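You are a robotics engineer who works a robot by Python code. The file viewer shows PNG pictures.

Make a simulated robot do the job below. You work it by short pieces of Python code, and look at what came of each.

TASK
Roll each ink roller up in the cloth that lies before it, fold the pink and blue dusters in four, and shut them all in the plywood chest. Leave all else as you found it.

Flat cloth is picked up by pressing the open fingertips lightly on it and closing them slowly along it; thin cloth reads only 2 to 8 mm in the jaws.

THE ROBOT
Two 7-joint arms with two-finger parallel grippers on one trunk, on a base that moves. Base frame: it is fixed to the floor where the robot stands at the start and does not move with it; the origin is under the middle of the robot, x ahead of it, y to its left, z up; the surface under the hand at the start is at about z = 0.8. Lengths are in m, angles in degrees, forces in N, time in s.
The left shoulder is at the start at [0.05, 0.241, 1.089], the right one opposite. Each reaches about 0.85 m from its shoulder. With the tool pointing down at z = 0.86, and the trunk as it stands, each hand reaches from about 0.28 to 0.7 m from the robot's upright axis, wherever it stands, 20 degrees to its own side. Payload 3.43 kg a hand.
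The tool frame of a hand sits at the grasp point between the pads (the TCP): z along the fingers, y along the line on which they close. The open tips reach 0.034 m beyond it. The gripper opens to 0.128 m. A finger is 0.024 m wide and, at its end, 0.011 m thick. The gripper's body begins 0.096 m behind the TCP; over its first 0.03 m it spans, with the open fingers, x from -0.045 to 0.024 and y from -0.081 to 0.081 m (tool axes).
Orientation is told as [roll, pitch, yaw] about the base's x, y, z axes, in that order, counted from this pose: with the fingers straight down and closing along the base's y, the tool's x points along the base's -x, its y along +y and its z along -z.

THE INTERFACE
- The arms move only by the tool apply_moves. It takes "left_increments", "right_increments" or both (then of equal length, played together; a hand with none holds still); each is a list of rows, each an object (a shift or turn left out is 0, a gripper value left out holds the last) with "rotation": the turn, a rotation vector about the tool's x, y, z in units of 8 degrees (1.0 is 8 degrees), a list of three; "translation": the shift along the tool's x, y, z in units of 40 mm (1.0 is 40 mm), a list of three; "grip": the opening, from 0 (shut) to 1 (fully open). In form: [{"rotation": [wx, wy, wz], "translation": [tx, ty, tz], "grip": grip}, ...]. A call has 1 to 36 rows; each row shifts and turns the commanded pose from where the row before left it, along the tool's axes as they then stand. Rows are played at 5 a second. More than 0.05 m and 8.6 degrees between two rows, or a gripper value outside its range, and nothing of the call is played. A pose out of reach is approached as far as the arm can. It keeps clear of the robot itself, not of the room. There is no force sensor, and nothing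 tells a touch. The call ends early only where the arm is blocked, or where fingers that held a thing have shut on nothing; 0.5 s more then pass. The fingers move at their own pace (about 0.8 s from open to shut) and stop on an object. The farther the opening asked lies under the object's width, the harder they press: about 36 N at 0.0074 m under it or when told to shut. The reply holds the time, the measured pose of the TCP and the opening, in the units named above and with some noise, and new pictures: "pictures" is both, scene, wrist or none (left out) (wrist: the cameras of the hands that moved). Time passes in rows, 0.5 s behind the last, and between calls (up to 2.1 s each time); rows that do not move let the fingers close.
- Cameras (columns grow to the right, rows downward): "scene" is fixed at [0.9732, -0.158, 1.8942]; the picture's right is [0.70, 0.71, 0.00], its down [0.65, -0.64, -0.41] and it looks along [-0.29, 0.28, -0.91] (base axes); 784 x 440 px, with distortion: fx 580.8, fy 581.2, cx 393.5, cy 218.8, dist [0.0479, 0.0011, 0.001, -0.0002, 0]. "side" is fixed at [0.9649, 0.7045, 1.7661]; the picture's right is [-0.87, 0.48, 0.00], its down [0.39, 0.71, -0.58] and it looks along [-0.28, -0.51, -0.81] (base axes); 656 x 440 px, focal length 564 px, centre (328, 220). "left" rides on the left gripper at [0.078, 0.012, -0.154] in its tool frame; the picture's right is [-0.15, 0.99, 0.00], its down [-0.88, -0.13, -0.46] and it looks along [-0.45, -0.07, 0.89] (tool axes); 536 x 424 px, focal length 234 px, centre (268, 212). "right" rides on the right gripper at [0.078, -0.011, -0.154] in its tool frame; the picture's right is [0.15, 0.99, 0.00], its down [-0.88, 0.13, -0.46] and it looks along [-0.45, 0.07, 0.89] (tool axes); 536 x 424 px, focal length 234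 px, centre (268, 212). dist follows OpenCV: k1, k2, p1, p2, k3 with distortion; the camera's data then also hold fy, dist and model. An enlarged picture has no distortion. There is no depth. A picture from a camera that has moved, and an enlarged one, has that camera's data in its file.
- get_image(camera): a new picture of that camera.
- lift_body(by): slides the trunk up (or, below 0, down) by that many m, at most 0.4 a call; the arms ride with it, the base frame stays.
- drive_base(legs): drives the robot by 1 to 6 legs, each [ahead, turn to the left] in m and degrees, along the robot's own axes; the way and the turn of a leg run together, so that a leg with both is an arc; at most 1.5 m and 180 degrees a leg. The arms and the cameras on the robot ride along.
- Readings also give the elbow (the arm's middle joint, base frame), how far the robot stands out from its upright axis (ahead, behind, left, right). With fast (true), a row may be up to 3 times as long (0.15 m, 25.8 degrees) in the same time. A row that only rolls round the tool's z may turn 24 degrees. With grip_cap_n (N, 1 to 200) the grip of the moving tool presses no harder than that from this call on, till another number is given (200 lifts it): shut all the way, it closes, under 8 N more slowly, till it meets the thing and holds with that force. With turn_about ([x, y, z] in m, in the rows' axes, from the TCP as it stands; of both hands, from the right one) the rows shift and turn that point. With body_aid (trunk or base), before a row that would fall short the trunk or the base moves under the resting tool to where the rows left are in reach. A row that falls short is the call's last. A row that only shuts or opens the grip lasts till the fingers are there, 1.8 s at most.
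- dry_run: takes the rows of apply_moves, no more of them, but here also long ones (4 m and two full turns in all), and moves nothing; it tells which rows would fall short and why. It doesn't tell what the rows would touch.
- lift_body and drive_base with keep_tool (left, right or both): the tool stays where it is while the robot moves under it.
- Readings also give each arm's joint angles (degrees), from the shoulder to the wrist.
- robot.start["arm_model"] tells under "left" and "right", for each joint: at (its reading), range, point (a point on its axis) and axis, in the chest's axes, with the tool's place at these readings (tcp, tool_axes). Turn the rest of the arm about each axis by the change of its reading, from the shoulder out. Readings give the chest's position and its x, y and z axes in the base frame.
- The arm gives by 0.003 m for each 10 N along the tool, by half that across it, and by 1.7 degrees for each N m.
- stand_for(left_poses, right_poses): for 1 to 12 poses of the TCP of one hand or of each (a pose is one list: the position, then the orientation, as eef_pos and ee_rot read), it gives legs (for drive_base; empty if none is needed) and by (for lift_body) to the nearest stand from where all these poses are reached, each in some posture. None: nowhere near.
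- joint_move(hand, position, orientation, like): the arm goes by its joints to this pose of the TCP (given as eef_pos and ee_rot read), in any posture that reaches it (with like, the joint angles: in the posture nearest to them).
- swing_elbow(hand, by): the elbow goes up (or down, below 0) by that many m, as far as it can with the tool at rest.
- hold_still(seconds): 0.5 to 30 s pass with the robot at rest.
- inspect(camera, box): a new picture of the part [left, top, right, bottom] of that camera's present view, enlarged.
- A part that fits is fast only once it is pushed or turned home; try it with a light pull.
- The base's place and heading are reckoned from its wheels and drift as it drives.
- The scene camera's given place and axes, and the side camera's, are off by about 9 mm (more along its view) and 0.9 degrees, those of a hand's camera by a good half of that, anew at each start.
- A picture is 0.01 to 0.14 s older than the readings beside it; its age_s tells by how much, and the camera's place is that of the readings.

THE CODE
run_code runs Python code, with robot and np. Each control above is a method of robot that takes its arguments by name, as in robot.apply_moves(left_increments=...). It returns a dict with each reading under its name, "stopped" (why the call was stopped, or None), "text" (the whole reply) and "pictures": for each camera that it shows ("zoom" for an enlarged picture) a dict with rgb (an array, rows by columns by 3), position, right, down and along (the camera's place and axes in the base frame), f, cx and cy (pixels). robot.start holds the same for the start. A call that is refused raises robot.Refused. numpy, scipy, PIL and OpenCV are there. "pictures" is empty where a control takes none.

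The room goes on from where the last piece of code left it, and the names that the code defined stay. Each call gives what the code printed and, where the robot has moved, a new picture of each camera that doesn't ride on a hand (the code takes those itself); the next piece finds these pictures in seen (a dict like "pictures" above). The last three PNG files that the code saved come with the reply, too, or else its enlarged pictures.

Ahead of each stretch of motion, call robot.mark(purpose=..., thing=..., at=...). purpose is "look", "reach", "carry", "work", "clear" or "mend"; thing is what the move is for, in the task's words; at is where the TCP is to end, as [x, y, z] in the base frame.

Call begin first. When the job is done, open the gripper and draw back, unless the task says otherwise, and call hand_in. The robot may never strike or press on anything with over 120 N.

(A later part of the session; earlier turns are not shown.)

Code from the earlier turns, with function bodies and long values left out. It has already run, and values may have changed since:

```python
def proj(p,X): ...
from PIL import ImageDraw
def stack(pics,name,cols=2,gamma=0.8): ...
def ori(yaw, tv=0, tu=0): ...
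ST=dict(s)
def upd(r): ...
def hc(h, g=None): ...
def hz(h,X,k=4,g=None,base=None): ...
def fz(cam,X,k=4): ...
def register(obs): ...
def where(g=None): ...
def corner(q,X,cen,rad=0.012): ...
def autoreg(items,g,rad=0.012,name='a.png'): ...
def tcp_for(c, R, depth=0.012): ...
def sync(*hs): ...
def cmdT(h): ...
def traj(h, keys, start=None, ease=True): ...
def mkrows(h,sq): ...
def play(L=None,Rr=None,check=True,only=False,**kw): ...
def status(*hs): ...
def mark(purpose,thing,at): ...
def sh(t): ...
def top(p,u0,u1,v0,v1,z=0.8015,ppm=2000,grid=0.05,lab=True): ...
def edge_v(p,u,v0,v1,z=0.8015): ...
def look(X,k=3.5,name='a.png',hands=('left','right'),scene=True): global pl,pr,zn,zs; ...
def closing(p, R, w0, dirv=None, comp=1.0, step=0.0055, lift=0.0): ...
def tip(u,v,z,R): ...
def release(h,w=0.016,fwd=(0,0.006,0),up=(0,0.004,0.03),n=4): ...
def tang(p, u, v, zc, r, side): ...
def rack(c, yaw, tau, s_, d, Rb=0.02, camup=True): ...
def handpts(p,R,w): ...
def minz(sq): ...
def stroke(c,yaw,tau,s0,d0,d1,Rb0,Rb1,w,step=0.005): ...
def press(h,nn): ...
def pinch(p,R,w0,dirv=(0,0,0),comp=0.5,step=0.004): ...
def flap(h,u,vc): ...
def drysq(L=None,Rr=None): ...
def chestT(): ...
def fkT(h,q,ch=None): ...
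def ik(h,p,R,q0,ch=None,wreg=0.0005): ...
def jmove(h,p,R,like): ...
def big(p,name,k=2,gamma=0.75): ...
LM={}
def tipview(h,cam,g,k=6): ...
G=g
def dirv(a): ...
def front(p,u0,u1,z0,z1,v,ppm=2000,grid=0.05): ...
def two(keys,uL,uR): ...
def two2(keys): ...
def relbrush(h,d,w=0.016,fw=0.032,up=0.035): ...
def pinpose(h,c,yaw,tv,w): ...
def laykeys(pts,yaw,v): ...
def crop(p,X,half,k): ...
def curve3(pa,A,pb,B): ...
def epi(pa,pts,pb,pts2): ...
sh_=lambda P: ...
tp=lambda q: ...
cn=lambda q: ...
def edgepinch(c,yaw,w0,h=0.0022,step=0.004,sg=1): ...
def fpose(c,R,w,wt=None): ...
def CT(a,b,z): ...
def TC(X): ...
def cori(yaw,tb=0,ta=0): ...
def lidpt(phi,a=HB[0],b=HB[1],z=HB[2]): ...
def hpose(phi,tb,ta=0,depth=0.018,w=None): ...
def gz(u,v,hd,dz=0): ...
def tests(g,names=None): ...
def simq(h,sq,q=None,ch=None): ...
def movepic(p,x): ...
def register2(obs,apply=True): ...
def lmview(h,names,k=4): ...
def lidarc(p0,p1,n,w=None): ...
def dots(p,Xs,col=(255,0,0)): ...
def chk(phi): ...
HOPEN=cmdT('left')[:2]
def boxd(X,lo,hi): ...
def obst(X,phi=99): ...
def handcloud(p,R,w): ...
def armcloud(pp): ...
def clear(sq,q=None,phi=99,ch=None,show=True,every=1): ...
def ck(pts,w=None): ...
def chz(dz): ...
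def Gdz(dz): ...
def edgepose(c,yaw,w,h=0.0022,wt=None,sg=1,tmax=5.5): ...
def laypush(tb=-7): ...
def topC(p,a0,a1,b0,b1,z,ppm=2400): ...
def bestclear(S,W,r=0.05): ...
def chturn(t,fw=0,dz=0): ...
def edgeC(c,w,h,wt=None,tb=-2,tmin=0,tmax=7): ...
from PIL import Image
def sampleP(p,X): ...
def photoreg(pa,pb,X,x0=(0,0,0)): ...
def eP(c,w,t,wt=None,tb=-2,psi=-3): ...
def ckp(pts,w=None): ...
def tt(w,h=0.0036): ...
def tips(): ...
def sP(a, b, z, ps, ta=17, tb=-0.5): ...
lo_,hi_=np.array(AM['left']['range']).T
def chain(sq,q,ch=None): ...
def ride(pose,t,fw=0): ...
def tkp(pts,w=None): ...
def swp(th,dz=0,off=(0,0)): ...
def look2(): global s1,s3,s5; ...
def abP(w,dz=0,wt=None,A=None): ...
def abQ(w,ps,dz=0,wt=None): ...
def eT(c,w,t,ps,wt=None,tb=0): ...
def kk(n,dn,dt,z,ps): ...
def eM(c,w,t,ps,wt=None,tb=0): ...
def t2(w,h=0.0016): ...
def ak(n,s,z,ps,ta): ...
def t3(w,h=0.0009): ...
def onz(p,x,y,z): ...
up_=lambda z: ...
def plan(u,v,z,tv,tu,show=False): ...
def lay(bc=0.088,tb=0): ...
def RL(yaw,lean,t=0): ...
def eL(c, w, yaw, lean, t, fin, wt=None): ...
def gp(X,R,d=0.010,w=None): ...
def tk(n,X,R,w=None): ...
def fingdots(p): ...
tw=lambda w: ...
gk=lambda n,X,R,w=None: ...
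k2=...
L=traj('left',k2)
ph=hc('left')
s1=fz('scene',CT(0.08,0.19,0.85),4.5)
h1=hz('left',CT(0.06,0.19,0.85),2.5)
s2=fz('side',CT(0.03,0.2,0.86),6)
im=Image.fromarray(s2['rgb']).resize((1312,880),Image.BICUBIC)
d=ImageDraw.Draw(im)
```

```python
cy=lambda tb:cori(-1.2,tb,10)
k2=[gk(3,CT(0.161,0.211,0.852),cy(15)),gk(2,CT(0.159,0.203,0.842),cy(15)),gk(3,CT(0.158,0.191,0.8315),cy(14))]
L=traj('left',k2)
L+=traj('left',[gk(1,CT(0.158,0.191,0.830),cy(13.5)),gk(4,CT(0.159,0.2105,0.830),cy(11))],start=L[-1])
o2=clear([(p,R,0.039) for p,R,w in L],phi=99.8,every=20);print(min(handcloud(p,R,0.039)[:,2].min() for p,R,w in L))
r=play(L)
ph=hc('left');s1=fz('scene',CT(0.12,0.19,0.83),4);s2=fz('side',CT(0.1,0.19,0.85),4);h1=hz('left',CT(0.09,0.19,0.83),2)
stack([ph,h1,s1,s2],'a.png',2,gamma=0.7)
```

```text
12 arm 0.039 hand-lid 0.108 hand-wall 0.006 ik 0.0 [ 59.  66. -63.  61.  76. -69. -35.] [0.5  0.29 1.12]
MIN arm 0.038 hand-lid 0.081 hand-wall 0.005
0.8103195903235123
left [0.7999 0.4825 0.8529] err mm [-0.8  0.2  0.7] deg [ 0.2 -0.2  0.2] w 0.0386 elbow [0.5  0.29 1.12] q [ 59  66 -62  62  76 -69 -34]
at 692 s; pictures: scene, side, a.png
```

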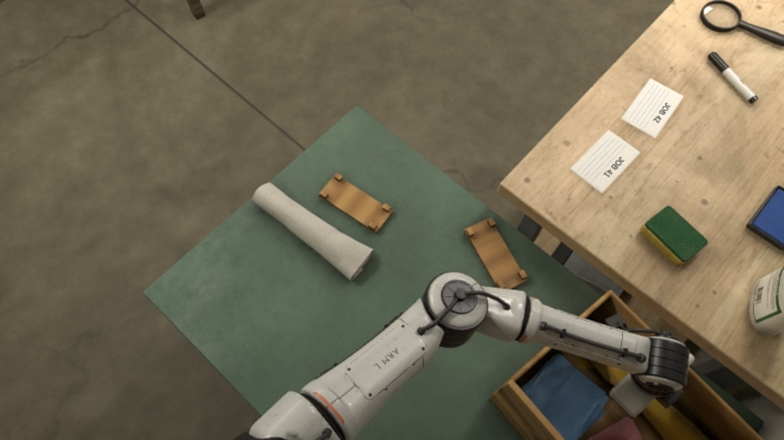

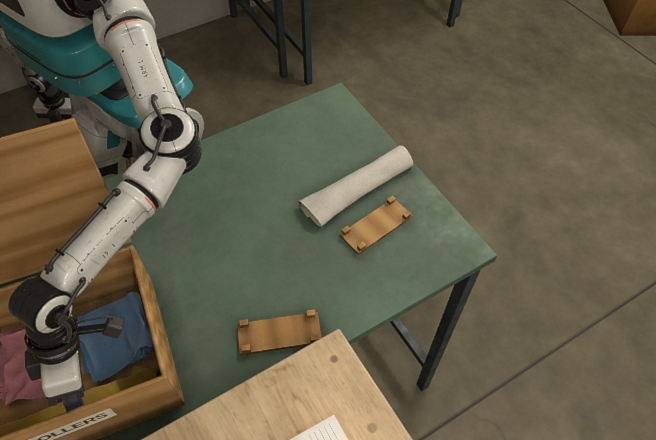

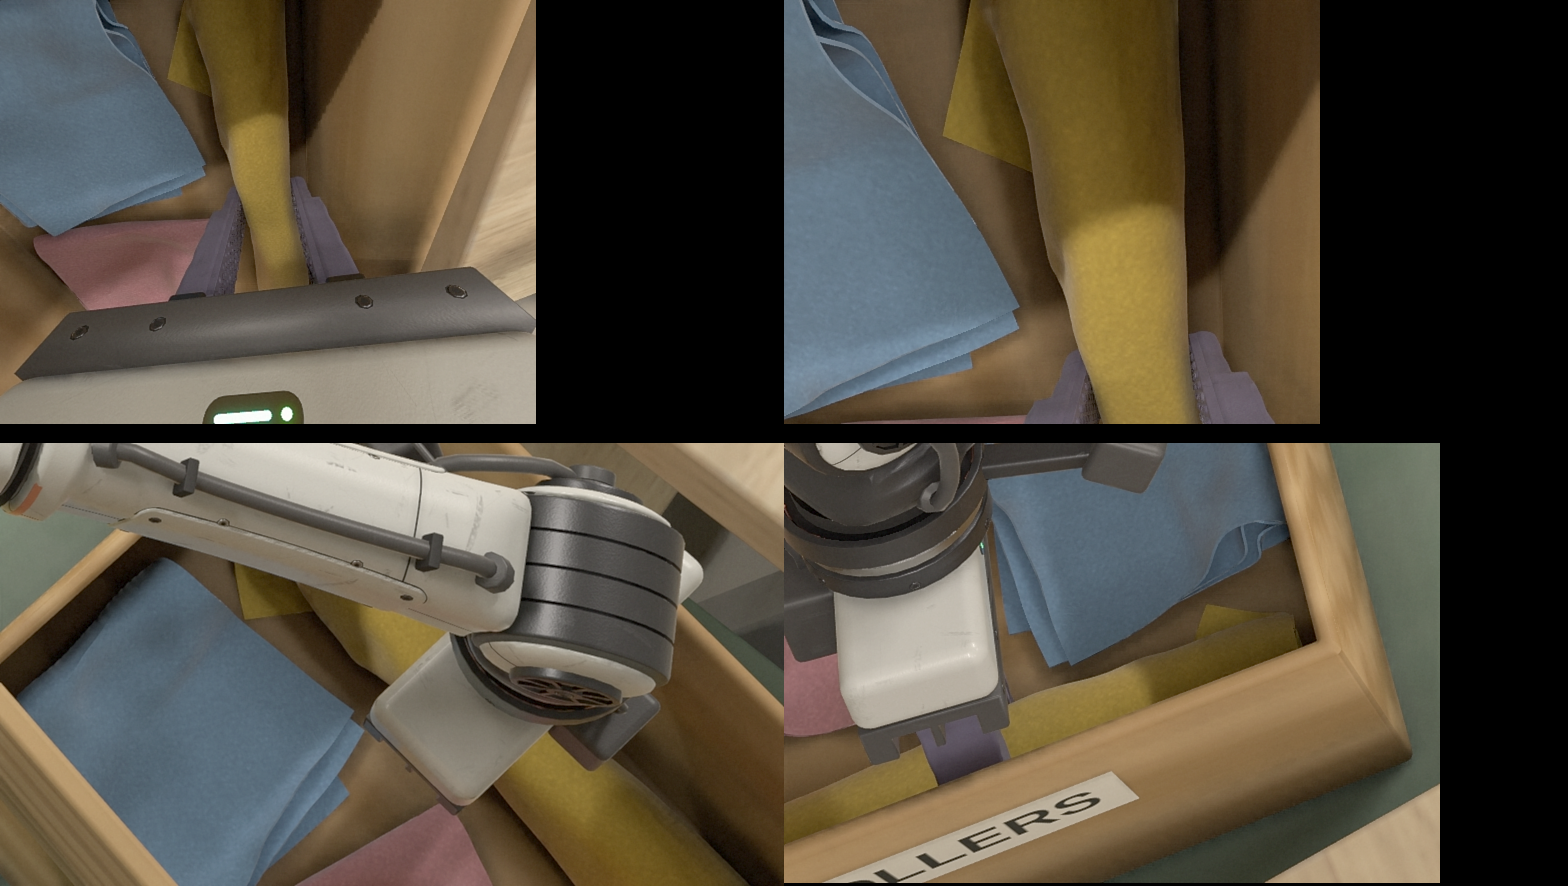

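```python
L=[gp(CT(0.159,0.2098,0.8302),cy(11),0.011,0.042),gp(CT(0.159,0.2085,0.8308),cy(11),0.011,0.047),gp(CT(0.159,0.2065,0.8318),cy(11),0.011,0.052),gp(CT(0.159,0.2055,0.8325),cy(11),0.011,0.053)]
L+=traj('left',[gk(4,CT(0.159,0.2045,0.885),cy(11),0.053),gk(5,CT(0.14,0.175,0.975),cori(-1,6,12),0.06)],start=L[-1])
o2=clear(L,phi=99.8,every=20);print(min(handcloud(p,R,w)[:,2].min() for p,R,w in L))
mark('clear','ink roller in the yellow cloth',L[-1][0])
r=play(L)
ph=hc('left');s1=fz('scene',CT(0.15,0.17,0.83),3);s2=fz('side',CT(0.12,0.16,0.85),3);h1=hz('left',CT(0.16,0.19,0.83),1.5)
stack([ph,topC(ph,0,0.33,0,0.26,0.825,2000),s1,s2],'a.png',2,gamma=0.7)
```

```text
12 arm 0.067 hand-lid 0.109 hand-wall 0.046 ik 0.0 [ 71.  74. -56.  73.  82. -90. -32.] [0.47 0.3  1.16]
MIN arm 0.039 hand-lid 0.103 hand-wall 0.003
0.8114018691966093
left [0.7752 0.4519 0.999 ] err mm [-1.2 -0.1  1.6] deg [-0.  -0.1  0.1] w 0.0586 elbow [0.46 0.3  1.16] q [ 72  74 -58  73  82 -90 -32]
at 695 s; pictures: scene, side, a.png
```

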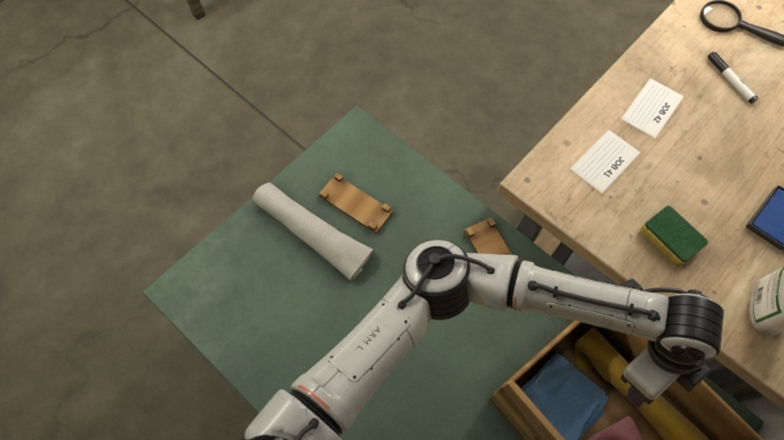

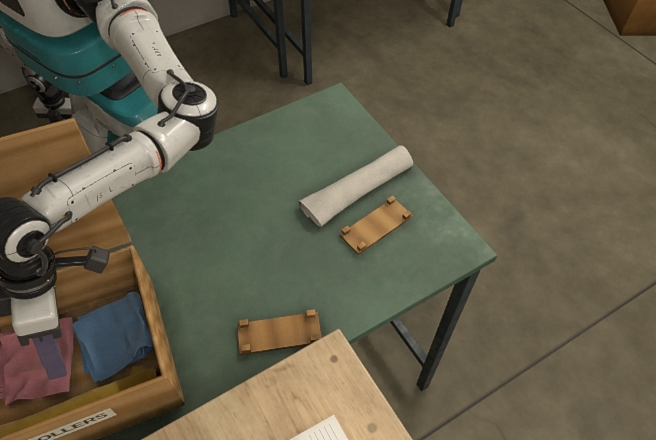

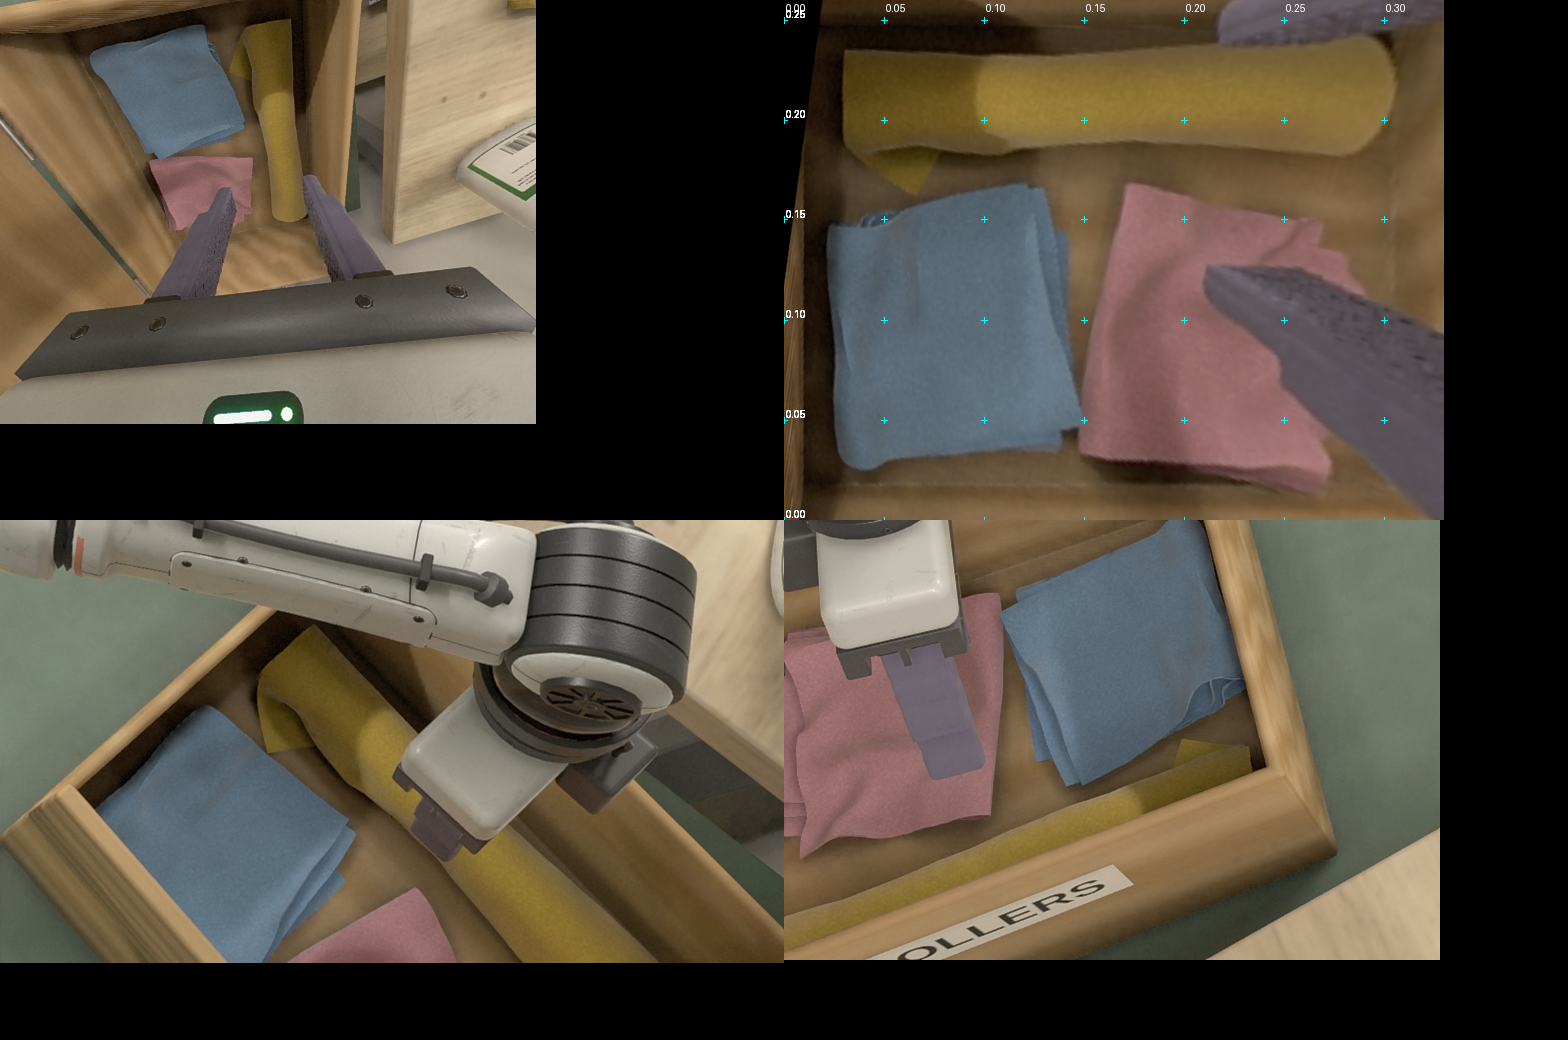

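```python
pref2=ph
q0=np.array(ST['left_joint angles'],float);pc=(*cmdT('left')[:2],0.06)
for T_ in (20,23.5):
    ch=chturn(T_);rr=np.array([clear([ride(pc,T_*f)],q0,99.8,chturn(T_*f),show=False)[0][:3] for f in np.linspace(0,1,10)])
    pe=ride(pc,T_);print('turn',T_,'ride',rr.min(0).round(3),'end',pe[0].round(3))
    for ta in (14,20):
        RG=ori(5,-3,ta);XG=np.array([0.142,0.307,0.8215])
        La=traj('left',[gk(9,XG+[0.02,0.01,0.085],RG,0.08),gk(4,XG,RG,0.075)],start=pe);Q,e,m,EL=chain(La,q0,ch)
        cg=lambda tb:cori(0,tb,ta)
        Lb=traj('left',[gk(5,XG+[0.03,0.02,0.10],RG,0.039),gk(9,(0.48,0.42,1.025),ori(-2,4,ta)),gk(8,CT(0.16,0.16,1.025),cg(10)),gk(5,CT(0.165,0.168,0.86),cg(12)),gk(4,CT(0.16,0.143,0.835),cg(12))],start=La[-1])
        o=clear(Lb,Q[-1],99.8,ch,show=False);Q2,e2_,m2,EL2=chain(Lb,Q[-1],ch)
        print(' ta',ta,'pick ik %.1f'%e,Q[-1].round(),m.round(),'| place ik %.1f'%e2_,Q2[-1].round(),m2.round(),'arm %.3f lid %.3f wall %.3f'%tuple(min(x[k] for x in o) for k in range(3)))
```

```text
turn 20 ride [0.068 0.109 0.026] end [0.519 0.499 0.997]
 ta 14 pick ik 0.0 [  82.  126. -111.   80.  115.  -68.  -91.] [88. 18. 36. 52. 48. 27. 81.] | place ik 0.0 [ 67.  39. -66.  62.  66. -71. -27.] [83. 19. 39. 51. 49. 19. 82.] arm 0.005 lid 0.038 wall 0.027
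 ta 20 pick ik 0.0 [  86.  126. -114.   74.  121.  -71.  -99.] [84. 19. 33. 53. 43. 28. 73.] | place ik 0.0 [ 66.  44. -68.  66.  71. -64. -26.] [84. 20. 36. 52. 43. 26. 75.] arm 0.017 lid 0.037 wall 0.010
turn 23.5 ride [0.068 0.109 0.025] end [0.473 0.498 0.997]
 ta 14 pick ik 0.0 [  78.  120. -109.   81.  118.  -66.  -90.] [92. 23. 38. 54. 46. 27. 82.] | place ik 0.0 [ 69.  33. -68.  56.  67. -70. -29.] [81. 24. 41. 44. 47. 19. 83.] arm -0.001 lid 0.038 wall 0.027
 ta 20 pick ik 0.0 [  82.  120. -112.   75.  124.  -69.  -98.] [88. 23. 35. 55. 40. 27. 74.] | place ik 0.0 [ 68.  37. -70.  61.  71. -64. -29.] [82. 24. 38. 50. 40. 26. 76.] arm 0.013 lid 0.037 wall 0.010
at 695 s; pictures: none, as the robot has not moved
```

```python
print(HOPEN)
for T_ in (11,14,17):
    ch=chturn(T_);pe=ride(pc,T_);print('turn',T_,'end',pe[0].round(3))
    for ta in (12,16):
        RG=ori(5,-3,ta)
        La=traj('left',[gk(12,XG+[0.02,0.01,0.085],RG,0.08),gk(4,XG,RG,0.075)],start=pe);Q,e,m,EL=chain(La,q0,ch)
        cg=lambda tb:cori(0,tb,ta)
        Lb=traj('left',[gk(5,XG+[0.03,0.02,0.10],RG,0.039),gk(9,(0.48,0.42,1.025),ori(-2,4,ta)),gk(8,CT(0.16,0.16,1.025),cg(10)),gk(5,CT(0.165,0.168,0.86),cg(12)),gk(4,CT(0.16,0.143,0.835),cg(12))],start=La[-1])
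        o=clear(Lb,Q[-1],99.8,ch,show=False);Q2,e2_,m2,EL2=chain(Lb,Q[-1],ch)
        print(' ta',ta,'pick ik %.1f'%e,Q[-1].round(),m.round(),'| place ik %.1f'%e2_,Q2[-1].round(),m2.round(),'arm %.3f lid %.3f wall %.3f'%tuple(min(x[k] for x in o) for k in range(3)))
```

```text
(array([0.7647, 0.1767, 1.1568]), array([[-0.962 ,  0.0363,  0.2706],
       [ 0.2706,  0.2585,  0.9273],
       [-0.0363,  0.9653, -0.2585]]))
turn 11 end [0.637 0.489 0.997]
 ta 12 pick ik 0.0 [  88.  139. -112.   78.  109.  -72.  -93.] [82.  6. 35. 46. 51. 27. 79.] | place ik 0.0 [ 59.  53. -59.  73.  65. -74. -22.] [83.  7. 38. 48. 50. 16. 79.] arm 0.012 lid 0.039 wall 0.028
 ta 16 pick ik 0.0 [  91.  139. -112.   74.  112.  -75.  -98.] [79.  7. 35. 47. 48. 27. 74.] | place ik 0.0 [ 58.  57. -61.  76.  68. -68. -22.] [81.  8. 37. 48. 47. 21. 75.] arm 0.019 lid 0.038 wall 0.022
turn 14 end [0.598 0.494 0.997]
 ta 12 pick ik 0.0 [  86.  135. -112.   80.  110.  -70.  -92.] [84. 10. 35. 48. 51. 27. 80.] | place ik 0.0 [ 62.  48. -61.  69.  65. -74. -24.] [85. 11. 38. 49. 50. 16. 81.] arm 0.009 lid 0.039 wall 0.028
 ta 16 pick ik 0.0 [  89.  135. -112.   75.  114.  -73.  -96.] [81. 10. 35. 49. 48. 27. 76.] | place ik 0.0 [ 61.  51. -63.  72.  68. -69. -23.] [83. 11. 37. 49. 47. 21. 77.] arm 0.016 lid 0.038 wall 0.022
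turn 17 end [0.558 0.498 0.997]
 ta 12 pick ik 0.0 [  83.  130. -111.   81.  112.  -68.  -90.] [87. 14. 36. 50. 50. 27. 82.] | place ik 0.0 [ 65.  43. -63.  65.  64. -74. -25.] [84. 15. 38. 50. 50. 16. 83.] arm 0.004 lid 0.039 wall 0.028
 ta 16 pick ik 0.0 [  86.  130. -112.   77.  116.  -71.  -95.] [84. 14. 35. 51. 47. 27. 77.] | place ik 0.0 [ 64.  46. -64.  68.  67. -69. -25.] [85. 15. 37. 50. 47. 21. 78.] arm 0.013 lid 0.038 wall 0.022
at 695 s; pictures: none, as the robot has not moved
```

```python
def lidpath(start):
    ph_,Rh,_=hpose(99.6,42+33*0.996,8)
    ks=[tk(7,(0.56,0.36,1.0),ori(-25,6,6),0.03),tk(7,(0.555,0.16,0.98),ori(-45,20,-4),0.026),tk(8,(0.68,0.14,1.06),cori(-20,46,0),0.026),(7,ph_-Rh[:,2]*0.04,Rh,0.026),(3,ph_,Rh,0.026)]
    return traj('left',ks,start=start)
for T_ in (17,20,23.5):
    ch=chturn(T_);pe=ride(pc,T_);print('turn',T_,'end',pe[0].round(3))
    for ta,tb in ((16,5),(18,6)):
        RG=ori(5,-8,ta)
        La=traj('left',[gk(12,XG+[0.02,0.01,0.085],RG,0.08),gk(4,XG,RG,0.075)],start=pe);Q,e,m,EL=chain(La,q0,ch)
        cg=lambda tb:cori(0,tb,ta)
        Lb=traj('left',[gk(5,XG+[0.03,0.02,0.10],RG,0.039),gk(9,(0.48,0.42,1.025),ori(-2,2,ta)),gk(8,CT(0.16,0.165,1.025),cg(tb)),gk(5,CT(0.165,0.168,0.86),cg(tb)),gk(4,CT(0.16,0.143,0.835),cg(tb)),gk(6,CT(0.14,0.143,0.975),cg(tb))],start=La[-1])
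        o=clear(Lb,Q[-1],99.8,ch,show=False);Q2,e2_,m2,EL2=chain(Lb,Q[-1],ch)
        print(' ta',ta,'pick ik %.1f'%e,Q[-1].round(),m.round(),'| place ik %.1f'%e2_,Q2[-7].round(),m2.round(),'arm %.3f lid %.3f wall %.3f'%tuple(min(x[k] for x in o) for k in range(3)),np.argmin([x[0] for x in o]))
    Lc=lidpath(Lb[-1]);o=clear(Lc,Q2[-1],99.8,ch,show=False);Q3,e3,m3,EL3=chain(Lc,Q2[-1],ch)
    print('  to handle ik %.1f'%e3,Q3[-1].round(),m3.round(),'arm %.3f lid %.3f wall %.3f'%(min(x[0] for x in o),min(x[1] for x in o[:-4]),min(x[2] for x in o)),'max dq',np.abs(np.diff(Q3,axis=0)).max(0).round())
    Ld=lidarc(99.6,0,24,0.01);Q4,e4,m4,EL4=chain(Ld,Q3[-1],ch);print('  arc ik %.1f'%e4,Q4[-1].round(),m4.round(),'max dq',np.abs(np.diff(Q4,axis=0)).max(0).round())
```

```text
turn 17 end [0.558 0.498 0.997]
 ta 16 pick ik 0.0 [  84.  125. -114.   71.  119.  -75.  -97.] [86. 19. 33. 54. 45. 27. 75.] | place ik 0.0 [ 66.  43. -63.  58.  75. -73. -35.] [83. 20. 36. 46. 45. 19. 76.] arm 0.022 lid 0.056 wall 0.026 29
 ta 18 pick ik 0.0 [  85.  125. -115.   69.  121.  -76.  -99.] [85. 19. 32. 54. 43. 27. 73.] | place ik 0.0 [ 65.  45. -64.  61.  76. -70. -33.] [84. 20. 35. 50. 43. 22. 74.] arm 0.026 lid 0.053 wall 0.020 30
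  to handle ik 2.6 [ 156.   -4. -138.  130.   79.  -81.   60.] [ 10.  18.   4.   0.  59.   3. 112.] arm 0.042 lid 0.001 wall 0.049 max dq [60. 15. 65.  8.  8. 17.  8.]
  arc ik 0.0 [ 117.   34. -144.   74.   76.  -46.    2.] [ 13.  21.   0.  15.  85.  35. 113.] max dq [3. 5. 2. 4. 2. 2. 4.]
turn 20 end [0.519 0.499 0.997]
 ta 16 pick ik 0.0 [  80.  121. -112.   72.  122.  -73.  -96.] [90. 23. 35. 56. 42. 26. 76.] | place ik 0.0 [ 68.  37. -64.  53.  75. -73. -37.] [81. 24. 38. 39. 43. 19. 77.] arm 0.016 lid 0.056 wall 0.026 27
 ta 18 pick ik 0.0 [  82.  120. -114.   70.  123.  -74.  -98.] [88. 23. 33. 56. 41. 27. 74.] | place ik 0.0 [ 67.  39. -65.  56.  76. -70. -35.] [82. 24. 37. 44. 41. 22. 75.] arm 0.021 lid 0.053 wall 0.020 29
  to handle ik 1.8 [ 155.   -6. -137.  127.   79.  -80.   59.] [ 11.  16.   9.   0.  62.   3. 113.] arm 0.042 lid 0.001 wall 0.049 max dq [42. 12. 45.  8.  8. 20.  7.]
  arc ik 0.0 [ 115.   29. -144.   70.   80.  -44.   -0.] [ 14.  19.   0.  17.  84.  36. 115.] max dq [3. 4. 2. 4. 2. 2. 4.]
turn 23.5 end [0.473 0.498 0.997]
 ta 16 pick ik 0.0 [  75.  115. -109.   73.  124.  -71.  -95.] [95. 27. 38. 58. 40. 26. 77.] | place ik 0.0 [ 71.  30. -66.  45.  75. -73. -40.] [79. 29. 41. 29. 41. 19. 78.] arm 0.003 lid 0.056 wall 0.026 27
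 ta 18 pick ik 0.0 [  76.  115. -111.   71.  127.  -72.  -98.] [94. 28. 36. 59. 37. 26. 74.] | place ik 0.0 [ 70.  32. -67.  49.  76. -70. -38.] [80. 29. 40. 35. 38. 21. 76.] arm 0.013 lid 0.053 wall 0.020 27
  to handle ik 0.9 [ 152.   -5. -134.  124.   76.  -82.   57.] [ 14.  16.  13.   0.  65.   0. 115.] arm 0.042 lid 0.001 wall 0.049 max dq [37. 12. 38.  8.  6. 22.  7.]
  arc ik 0.0 [ 113.   23. -143.   65.   84.  -43.   -4.] [ 18.  19.   0.  20.  80.  34. 117.] max dq [3. 2. 2. 4. 2. 3. 3.]
at 695 s; pictures: none, as the robot has not moved
```

```python
rng=np.random.default_rng(0)
def sols(p,R,ch,n=60):
    out=[]
    for i in range(n):
        q=lo_+(hi_-lo_)*rng.uniform(0.1,0.9,7);q,e=ik('left',p,R,q,ch)
        if e<0.2 and not any(np.abs(q-x).max()<18 for x in out): out.append(q)
    return out
ph_,Rh,_=hpose(99.6,42+33*0.996,8);Ld=lidarc(99.6,0,16,0.01);phis=99.6*(1-(lambda s:0.6*(3*s**2-2*s**3)+0.4*s)(np.linspace(0,1,17)[1:]))
for T_ in (19,23.5):
  for dz in (0,-0.08):
    ch=chturn(T_,0,dz);res=[]
    for q in sols(ph_,Rh,ch,40):
        Q4,e4,m4,EL4=chain(Ld,q,ch)
        if e4>0.3: continue
        cl=min(clear([Ld[i]],Q4[i],phis[i],ch,show=False)[0][0] for i in range(0,16,3));cl=min(cl,clear([(ph_,Rh,0.02)],q,99.8,ch,show=False)[0][0])
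        mm=min(m4.min(),np.minimum(q-lo_,hi_-q).min());res.append((mm,cl,q,fkT('left',q,ch)[2][3],Q4[-1]))
    print('T',T_,'dz',dz)
    for mm,cl,q,el,qe in sorted(res,key=lambda x:-x[0])[:7]: print('  m %.0f cl %.3f'%(mm,cl),q.round(),el.round(2),'->',qe.round())
```

```text
T 19 dz 0
  m 0 cl 0.104 [ 25. -23. -34. 128. -71. -96. -71.] [ 0.59 -0.05  0.94] -> [ 55.  -6.  21.  72. -30. -79. -73.]
  m 0 cl 0.104 [ 25. -23. -34. 128. 109.  97. 109.] [ 0.59 -0.05  0.94] -> [ 55.  -6.  21.  72. 150.  79. 107.]
  m 0 cl 0.171 [ 170.  -23. -146.  128.   89.  -57.   62.] [ 0.53 -0.1   1.46] -> [ 116.   30. -144.   72.   79.  -45.    1.]
  m 0 cl 0.171 [ 158.   -8. -139.  128.   80.  -77.   60.] [0.53 0.   1.46] -> [ 116.   30. -144.   72.   79.  -45.    1.]
  m 0 cl 0.134 [ 127.   16. -115.  128.   60. -115.   46.] [0.54 0.17 1.36] -> [ 105.   38. -122.   72.   65.  -56.   -4.]
  m 0 cl 0.089 [  38.   -7.  -41.  128.  -60. -115.  -62.] [0.59 0.05 0.95] -> [ 52.   3.   8.  72. -19. -83. -64.]
T 19 dz -0.08
  m 4 cl 0.171 [ 159.    7. -130.  124.   81.  -87.   42.] [0.48 0.06 1.39] -> [ 123.   31. -141.   71.   86.  -51.   -9.]
  m 1 cl 0.077 [ 48. -20. -32. 124. 115. 114. 103.] [0.65 0.02 0.93] -> [ 63.  -4.  18.  71. 150.  88. 106.]
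  m 0 cl 0.115 [ 134.   21. -107.  124.   64. -115.   33.] [0.51 0.17 1.31] -> [ 109.   40. -113.   71.   68.  -65.  -13.]
  m 0 cl 0.080 [  46.  -23.  -31.  124.  -68. -110.  -79.] [ 0.65 -0.    0.92] -> [ 64.  -5.  21.  71. -32. -87. -75.]
T 23.5 dz 0
  m 9 cl 0.171 [ 142.    3. -127.  124.   70.  -95.   53.] [0.53 0.09 1.42] -> [ 110.   25. -136.   65.   79.  -47.   -4.]
  m 0 cl 0.109 [ 27. -23. -37. 124. 112.  98. 112.] [ 0.58 -0.05  0.94] -> [ 57.  -7.  15.  65. 152.  77. 111.]
  m 0 cl 0.097 [  40.   -8.  -44.  124.  -56. -115.  -59.] [0.57 0.05 0.96] -> [ 56.   1.   2.  65. -17. -81. -61.]
  m 0 cl 0.128 [ 123.   14. -111.  124.   56. -115.   42.] [0.53 0.17 1.35] -> [ 100.   31. -115.   65.   65.  -57.   -9.]
T 23.5 dz -0.08
  m 18 cl 0.171 [ 149.   10. -120.  121.   74.  -96.   38.] [0.48 0.1  1.36] -> [ 114.   28. -127.   64.   81.  -56.  -14.]
  m 0 cl 0.085 [ 48. -23. -34. 121. 117. 111. 105.] [0.63 0.01 0.93] -> [ 66.  -7.  15.  64. 151.  85. 109.]
  m 0 cl 0.112 [ 130.   18. -103.  121.   60. -115.   30.] [0.5  0.17 1.29] -> [ 105.   32. -107.   64.   67.  -66.  -17.]
  m 0 cl 0.171 [ 170.   -7. -137.  121.   88.  -68.   42.] [ 0.47 -0.04  1.4 ] -> [ 121.   22. -143.   64.   94.  -48.  -13.]
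  m 0 cl 0.082 [  50.  -20.  -35.  121.  -60. -115.  -73.] [0.63 0.03 0.93] -> [ 66.  -5.  13.  64. -27. -86. -69.]
at 695 s; pictures: none, as the robot has not moved
```

```python
for T_,dz in ((22,0),(23.5,0),(22,-0.09),(23.5,-0.09)):
    ch=chturn(T_,0,dz);pe=ride(pc,T_);print('turn',T_,dz,'end',pe[0].round(3))
    qs=ik('left',pe[0],pe[1],q0,ch)[0]
    for ta,tb in ((18,6),(18,10),(20,9)):
        RG=ori(5,-6,ta)
        La=traj('left',[gk(12,XG+[0.02,0.01,0.085],RG,0.08),gk(4,XG,RG,0.075)],start=pe);Q,e,m,EL=chain(La,qs,ch)
        cg=lambda tb:cori(0,tb,ta)
        Lb=traj('left',[gk(5,XG+[0.03,0.02,0.10],RG,0.039),gk(9,(0.48,0.42,1.025),ori(-2,2,ta)),gk(8,CT(0.16,0.155,1.025),cg(tb)),gk(5,CT(0.165,0.168,0.86),cg(tb)),gk(4,CT(0.16,0.143,0.835),cg(tb)),gk(6,CT(0.14,0.143,0.975),cg(tb))],start=La[-1])
        o=clear(Lb,Q[-1],99.8,ch,show=False);Q2,e2_,m2,EL2=chain(Lb,Q[-1],ch)
        print(' ta',ta,tb,'pick ik %.1f'%e,Q[-1].round(),m.min().round(),'| place ik %.1f'%e2_,Q2[-7].round(),m2.min().round(),'arm %.3f lid %.3f wall %.3f'%tuple(min(x[k] for x in o) for k in range(3)),np.argmin([x[0] for x in o]),EL2[-7].round(2))
print(ST['trunk travel left (down, up)'],ST['stands out'])
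```

```text
turn 22 0 end [0.493 0.498 0.997]
 ta 18 6 pick ik 0.0 [  80.  119. -112.   73.  124.  -71.  -97.] 24.0 | place ik 0.0 [ 69.  35. -66.  52.  76. -70. -37.] 22.0 arm 0.017 lid 0.053 wall 0.020 28 [0.46 0.24 1.1 ]
 ta 18 10 pick ik 0.0 [  80.  119. -112.   73.  124.  -71.  -97.] 24.0 | place ik 0.0 [ 68.  37. -67.  59.  71. -68. -31.] 23.0 arm 0.013 lid 0.043 wall 0.017 30 [0.45 0.25 1.09]
 ta 20 9 pick ik 0.0 [  81.  119. -113.   71.  126.  -72. -100.] 24.0 | place ik 0.0 [ 67.  38. -67.  59.  74. -66. -32.] 25.0 arm 0.019 lid 0.045 wall 0.012 30 [0.44 0.25 1.09]
turn 23.5 0 end [0.473 0.498 0.997]
 ta 18 6 pick ik 0.0 [  77.  117. -111.   73.  125.  -70.  -97.] 26.0 | place ik 0.0 [ 70.  32. -67.  49.  76. -70. -38.] 21.0 arm 0.013 lid 0.053 wall 0.020 27 [0.46 0.24 1.1 ]
 ta 18 10 pick ik 0.0 [  77.  117. -111.   73.  125.  -70.  -97.] 26.0 | place ik 0.0 [ 69.  35. -68.  57.  72. -68. -32.] 22.0 arm 0.011 lid 0.043 wall 0.017 30 [0.45 0.24 1.09]
 ta 20 9 pick ik 0.0 [  79.  117. -112.   71.  127.  -71.  -99.] 26.0 | place ik 0.0 [ 68.  36. -68.  56.  74. -66. -34.] 25.0 arm 0.017 lid 0.045 wall 0.012 30 [0.44 0.24 1.09]
turn 22 -0.09 end [0.493 0.498 0.997]
 ta 18 6 pick ik 0.0 [ 90. 126. -95.  77. 109. -91. -88.] 12.0 | place ik 0.0 [ 76.  37. -62.  57.  75. -81. -34.] 5.0 arm 0.016 lid 0.053 wall 0.020 21 [0.46 0.25 1.04]
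 ta 18 10 pick ik 0.0 [ 90. 126. -95.  77. 109. -91. -88.] 12.0 | place ik 0.0 [ 74.  39. -63.  63.  72. -79. -29.] 4.0 arm 0.013 lid 0.043 wall 0.017 30 [0.45 0.25 1.04]
 ta 20 9 pick ik 0.0 [ 90. 126. -96.  75. 111. -92. -90.] 12.0 | place ik 0.0 [ 74.  40. -63.  63.  74. -77. -30.] 6.0 arm 0.019 lid 0.045 wall 0.012 30 [0.44 0.25 1.04]
turn 23.5 -0.09 end [0.473 0.498 0.997]
 ta 18 6 pick ik 0.0 [ 88. 124. -95.  78. 110. -90. -87.] 12.0 | place ik 0.0 [ 77.  34. -63.  54.  75. -81. -35.] 4.0 arm 0.010 lid 0.053 wall 0.020 21 [0.46 0.25 1.04]
 ta 18 10 pick ik 0.0 [ 88. 124. -95.  78. 110. -90. -87.] 12.0 | place ik 0.0 [ 75.  36. -64.  61.  72. -78. -30.] 4.0 arm 0.011 lid 0.043 wall 0.017 30 [0.45 0.25 1.04]
 ta 20 9 pick ik 0.0 [ 89. 123. -96.  76. 112. -91. -89.] 12.0 | place ik 0.0 [ 75.  37. -64.  61.  74. -77. -31.] 6.0 arm 0.017 lid 0.045 wall 0.012 30 [0.44 0.25 1.04]
[-0.356, 0.045] [0.53, 0.28, 0.64, 0.5]
at 695 s; pictures: none, as the robot has not moved
```

```python
pe=ride(pc,21)
mark('reach','ink roller in the grey cloth',pe[0])
r=upd(robot.drive_base(legs=[[0,21]]));sync('left','right')
print(r.get('stopped'),where());status('left')
p1=hc('left');stack([p1],'b.png',1)
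pp=lmview('left',['bA','bC','bD','FLf','NLf','rC'],6)
```

```text
None [ 0.5151 -0.2558 42.5806]
left [0.4956 0.4986 0.9989] err mm [0. 0. 0.] deg [0. 0. 0.] w 0.0586 elbow [0.26 0.24 1.16] q [ 72  74 -58  73  82 -90 -32]
at 697 s; pictures: scene, side, b.png, a.png
```

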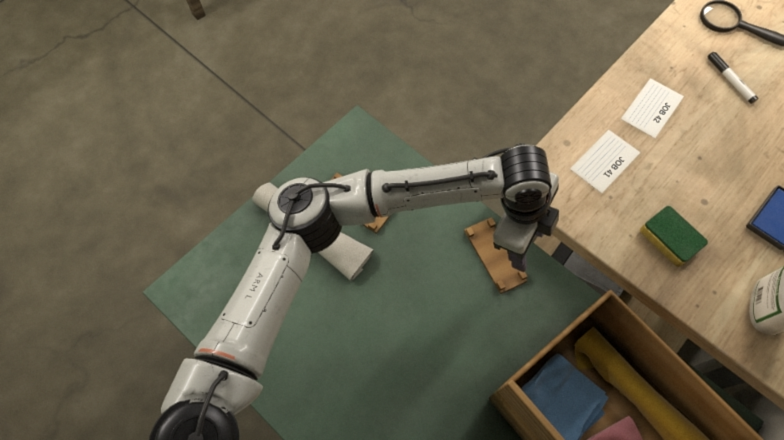

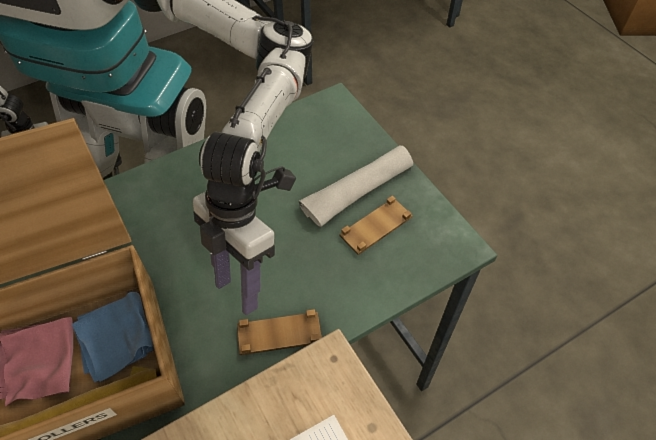

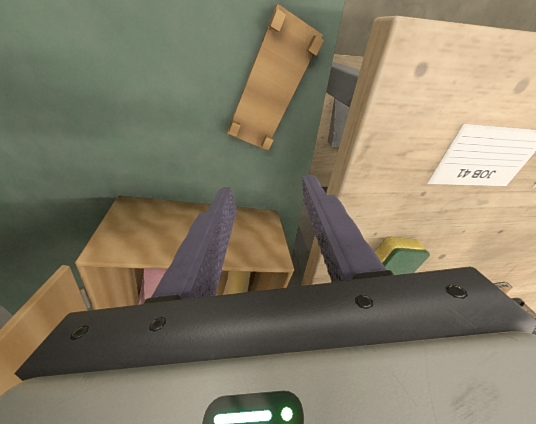

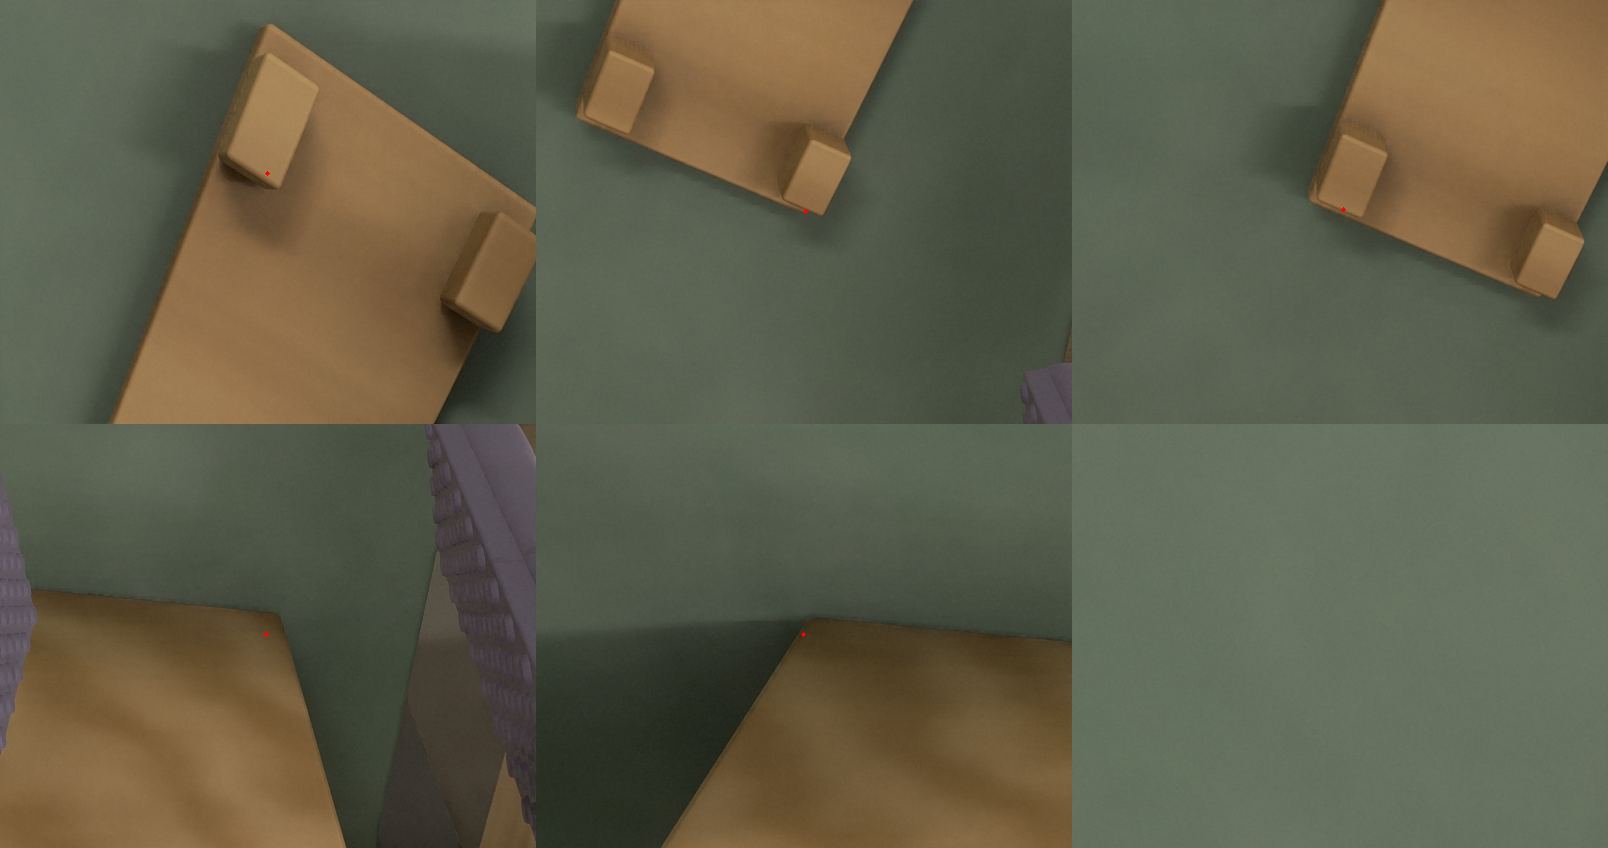

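```python
g=register2([(pp[0],272,120,LM['bA']),(pp[1],818-536,177,LM['bC']),(pp[2],1353-1072,176,LM['bD']),(pp[3],281,613-424,LM['FLf']),(pp[4],808-536,616-424,LM['NLf'])])
q_,im,C_=tipview('left','side',G,6)
pd=fz('side',[0.142,0.307,0.825],3.5);ps=fz('scene',[0.142,0.307,0.825],3.5)
stack([im,top(pd,-0.02,0.31,0.22,0.42,z=0.823,ppm=2000),pd,top(ps,-0.02,0.31,0.22,0.42,z=0.823,ppm=2000)],'a.png',2)
```

```text
resid mm [0.7 0.5 0.3 0.3 0.5] turn -0.63
base [ 0.5151 -0.2558 42.5806] -> [ 0.5144 -0.2577 41.9517]
at 697 s; pictures: a.png
```

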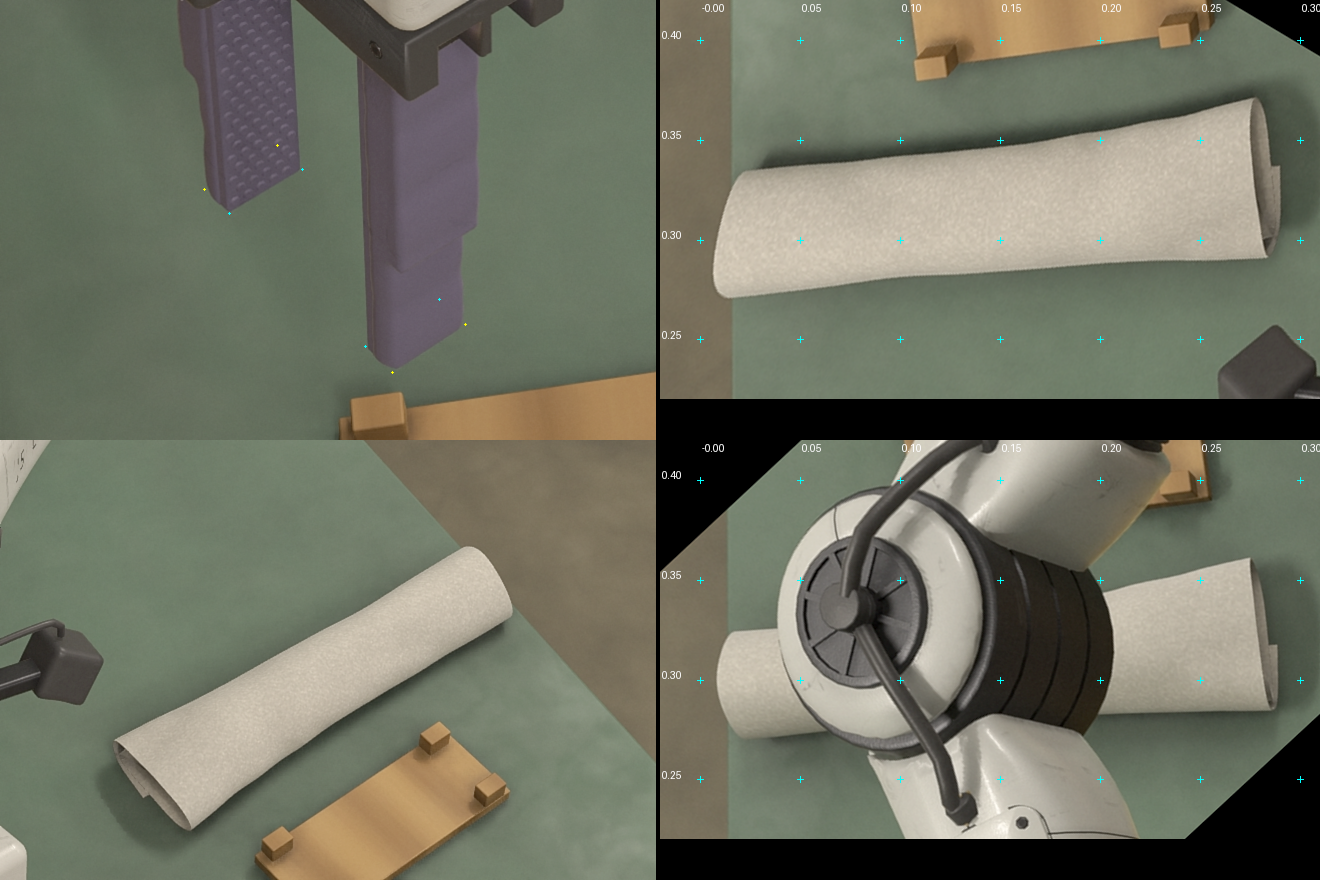

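```python
RG=ori(5,-6,18);XG=np.array([0.143,0.309,0.8215])
q0=np.array(ST['left_joint angles'],float)
L=traj('left',[gk(7,(0.29,0.39,0.955),ori(8,0,15),0.075),gk(7,XG+[-0.012,0.004,0.07],RG,0.084)]);Q,e,m,EL=chain(L,q0);print(e,m.round(),'step %.3f'%max(np.linalg.norm(a[0]-b[0]) for a,b in zip(L,L[1:])))
mark('reach','ink roller in the grey cloth',gp(XG,RG,0.011)[0])
r=play(L)
ph=hc('left');pd=fz('side',[0.142,0.307,0.825],3.5)
stack([ph,top(ph,-0.02,0.31,0.21,0.42,z=0.823,ppm=2000),pd],'a.png',2)
```

```text
1.6426702181291443e-05 [94. 23. 48. 56. 43. 26. 77.] step 0.042
left [0.1239 0.3159 0.9122] err mm [ 0.   0.5 -1.1] deg [ 0.  -0.2  0.2] w 0.084 elbow [0.1  0.06 1.23] q [ 73 123 -99  72 124 -80 -96]
at 701 s; pictures: scene, side, a.png
```

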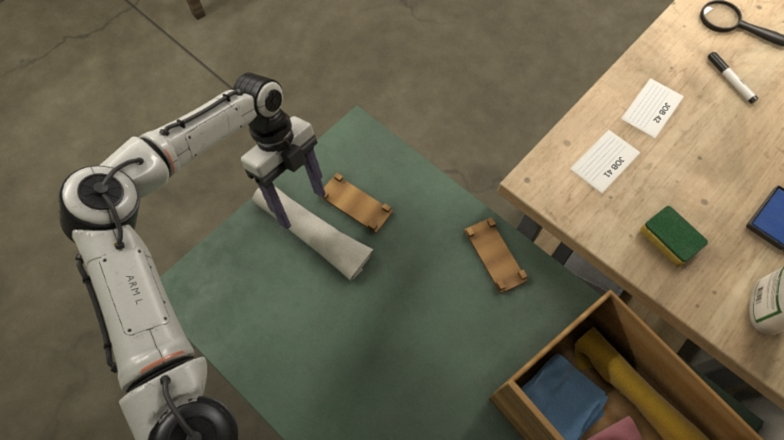

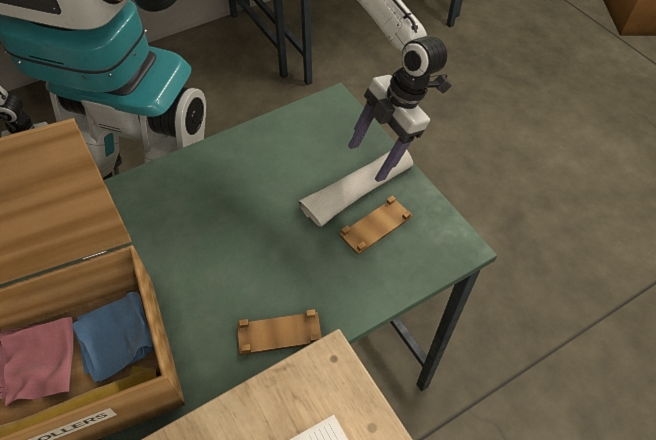

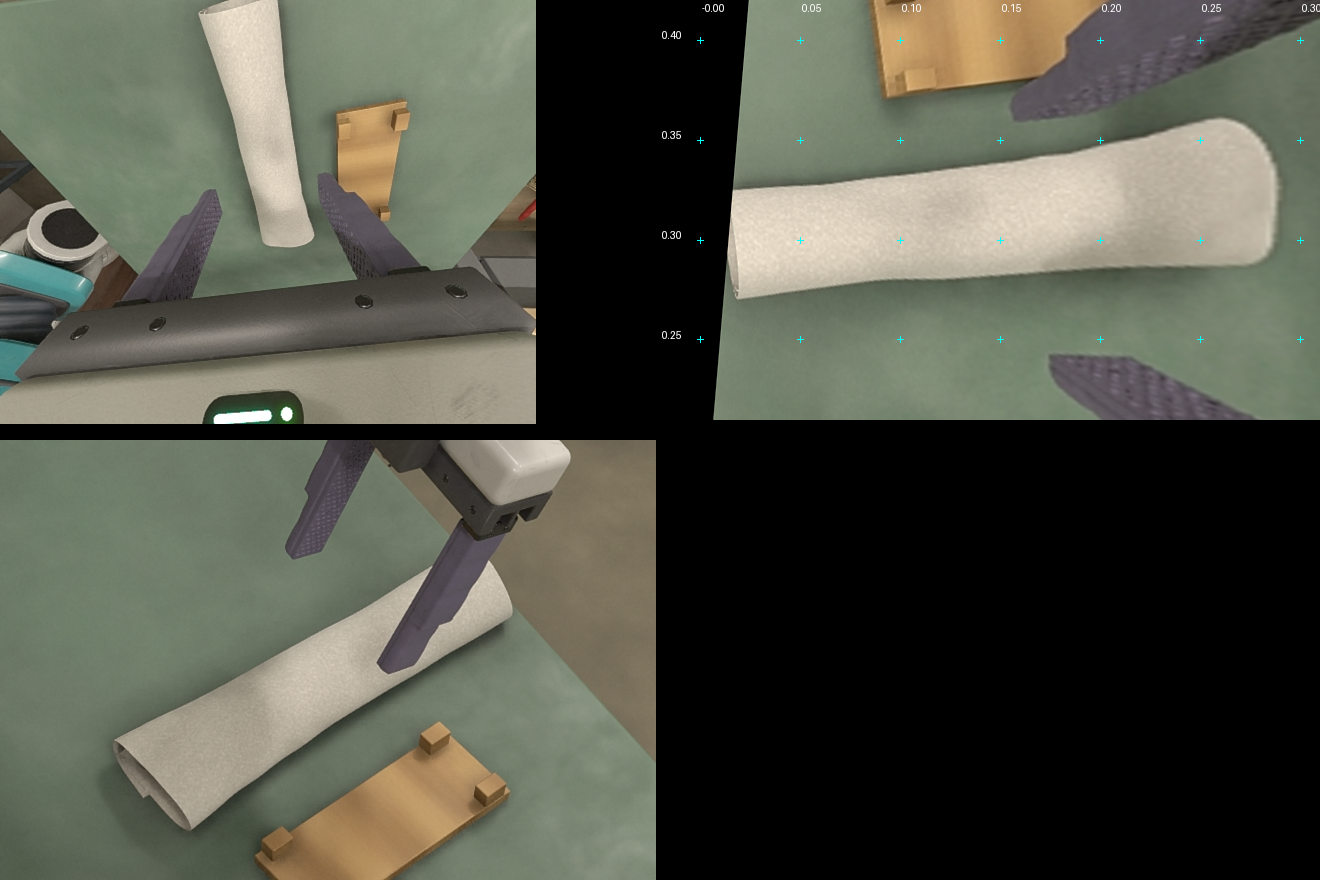

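```python
XG=np.array([0.143,0.3095,0.822])
L=traj('left',[(3,*gp(XG+[-0.006,0.002,0.03],RG,0.011,0.08)),(3,*gp(XG+[0,0,0.0015],RG,0.011,0.074))])
L+=[gp(XG+[0,0,dz],RG,0.011,w) for w,dz in ((0.064,0.001),(0.055,0),(0.046,0),(0.03,0),(0.03,0),(0.03,0),(0.03,0))]
r=play(L,grip_cap_n=28)
ph=hc('left');pd=fz('side',[0.142,0.307,0.825],3.5);ps=fz('scene',[0.142,0.307,0.825],3.5);pz=hz('left',XG,3)
stack([ph,pz,pd,ps],'a.png',2)
```

```text
left [0.1357 0.3118 0.8431] err mm [-0.3 -0.1 -0.7] deg [ 0.1 -0.1  0.2] w 0.0384 elbow [0.1  0.07 1.2 ] q [  79  120 -113   72  125  -70  -98]
at 710 s; pictures: scene, side, a.png
```

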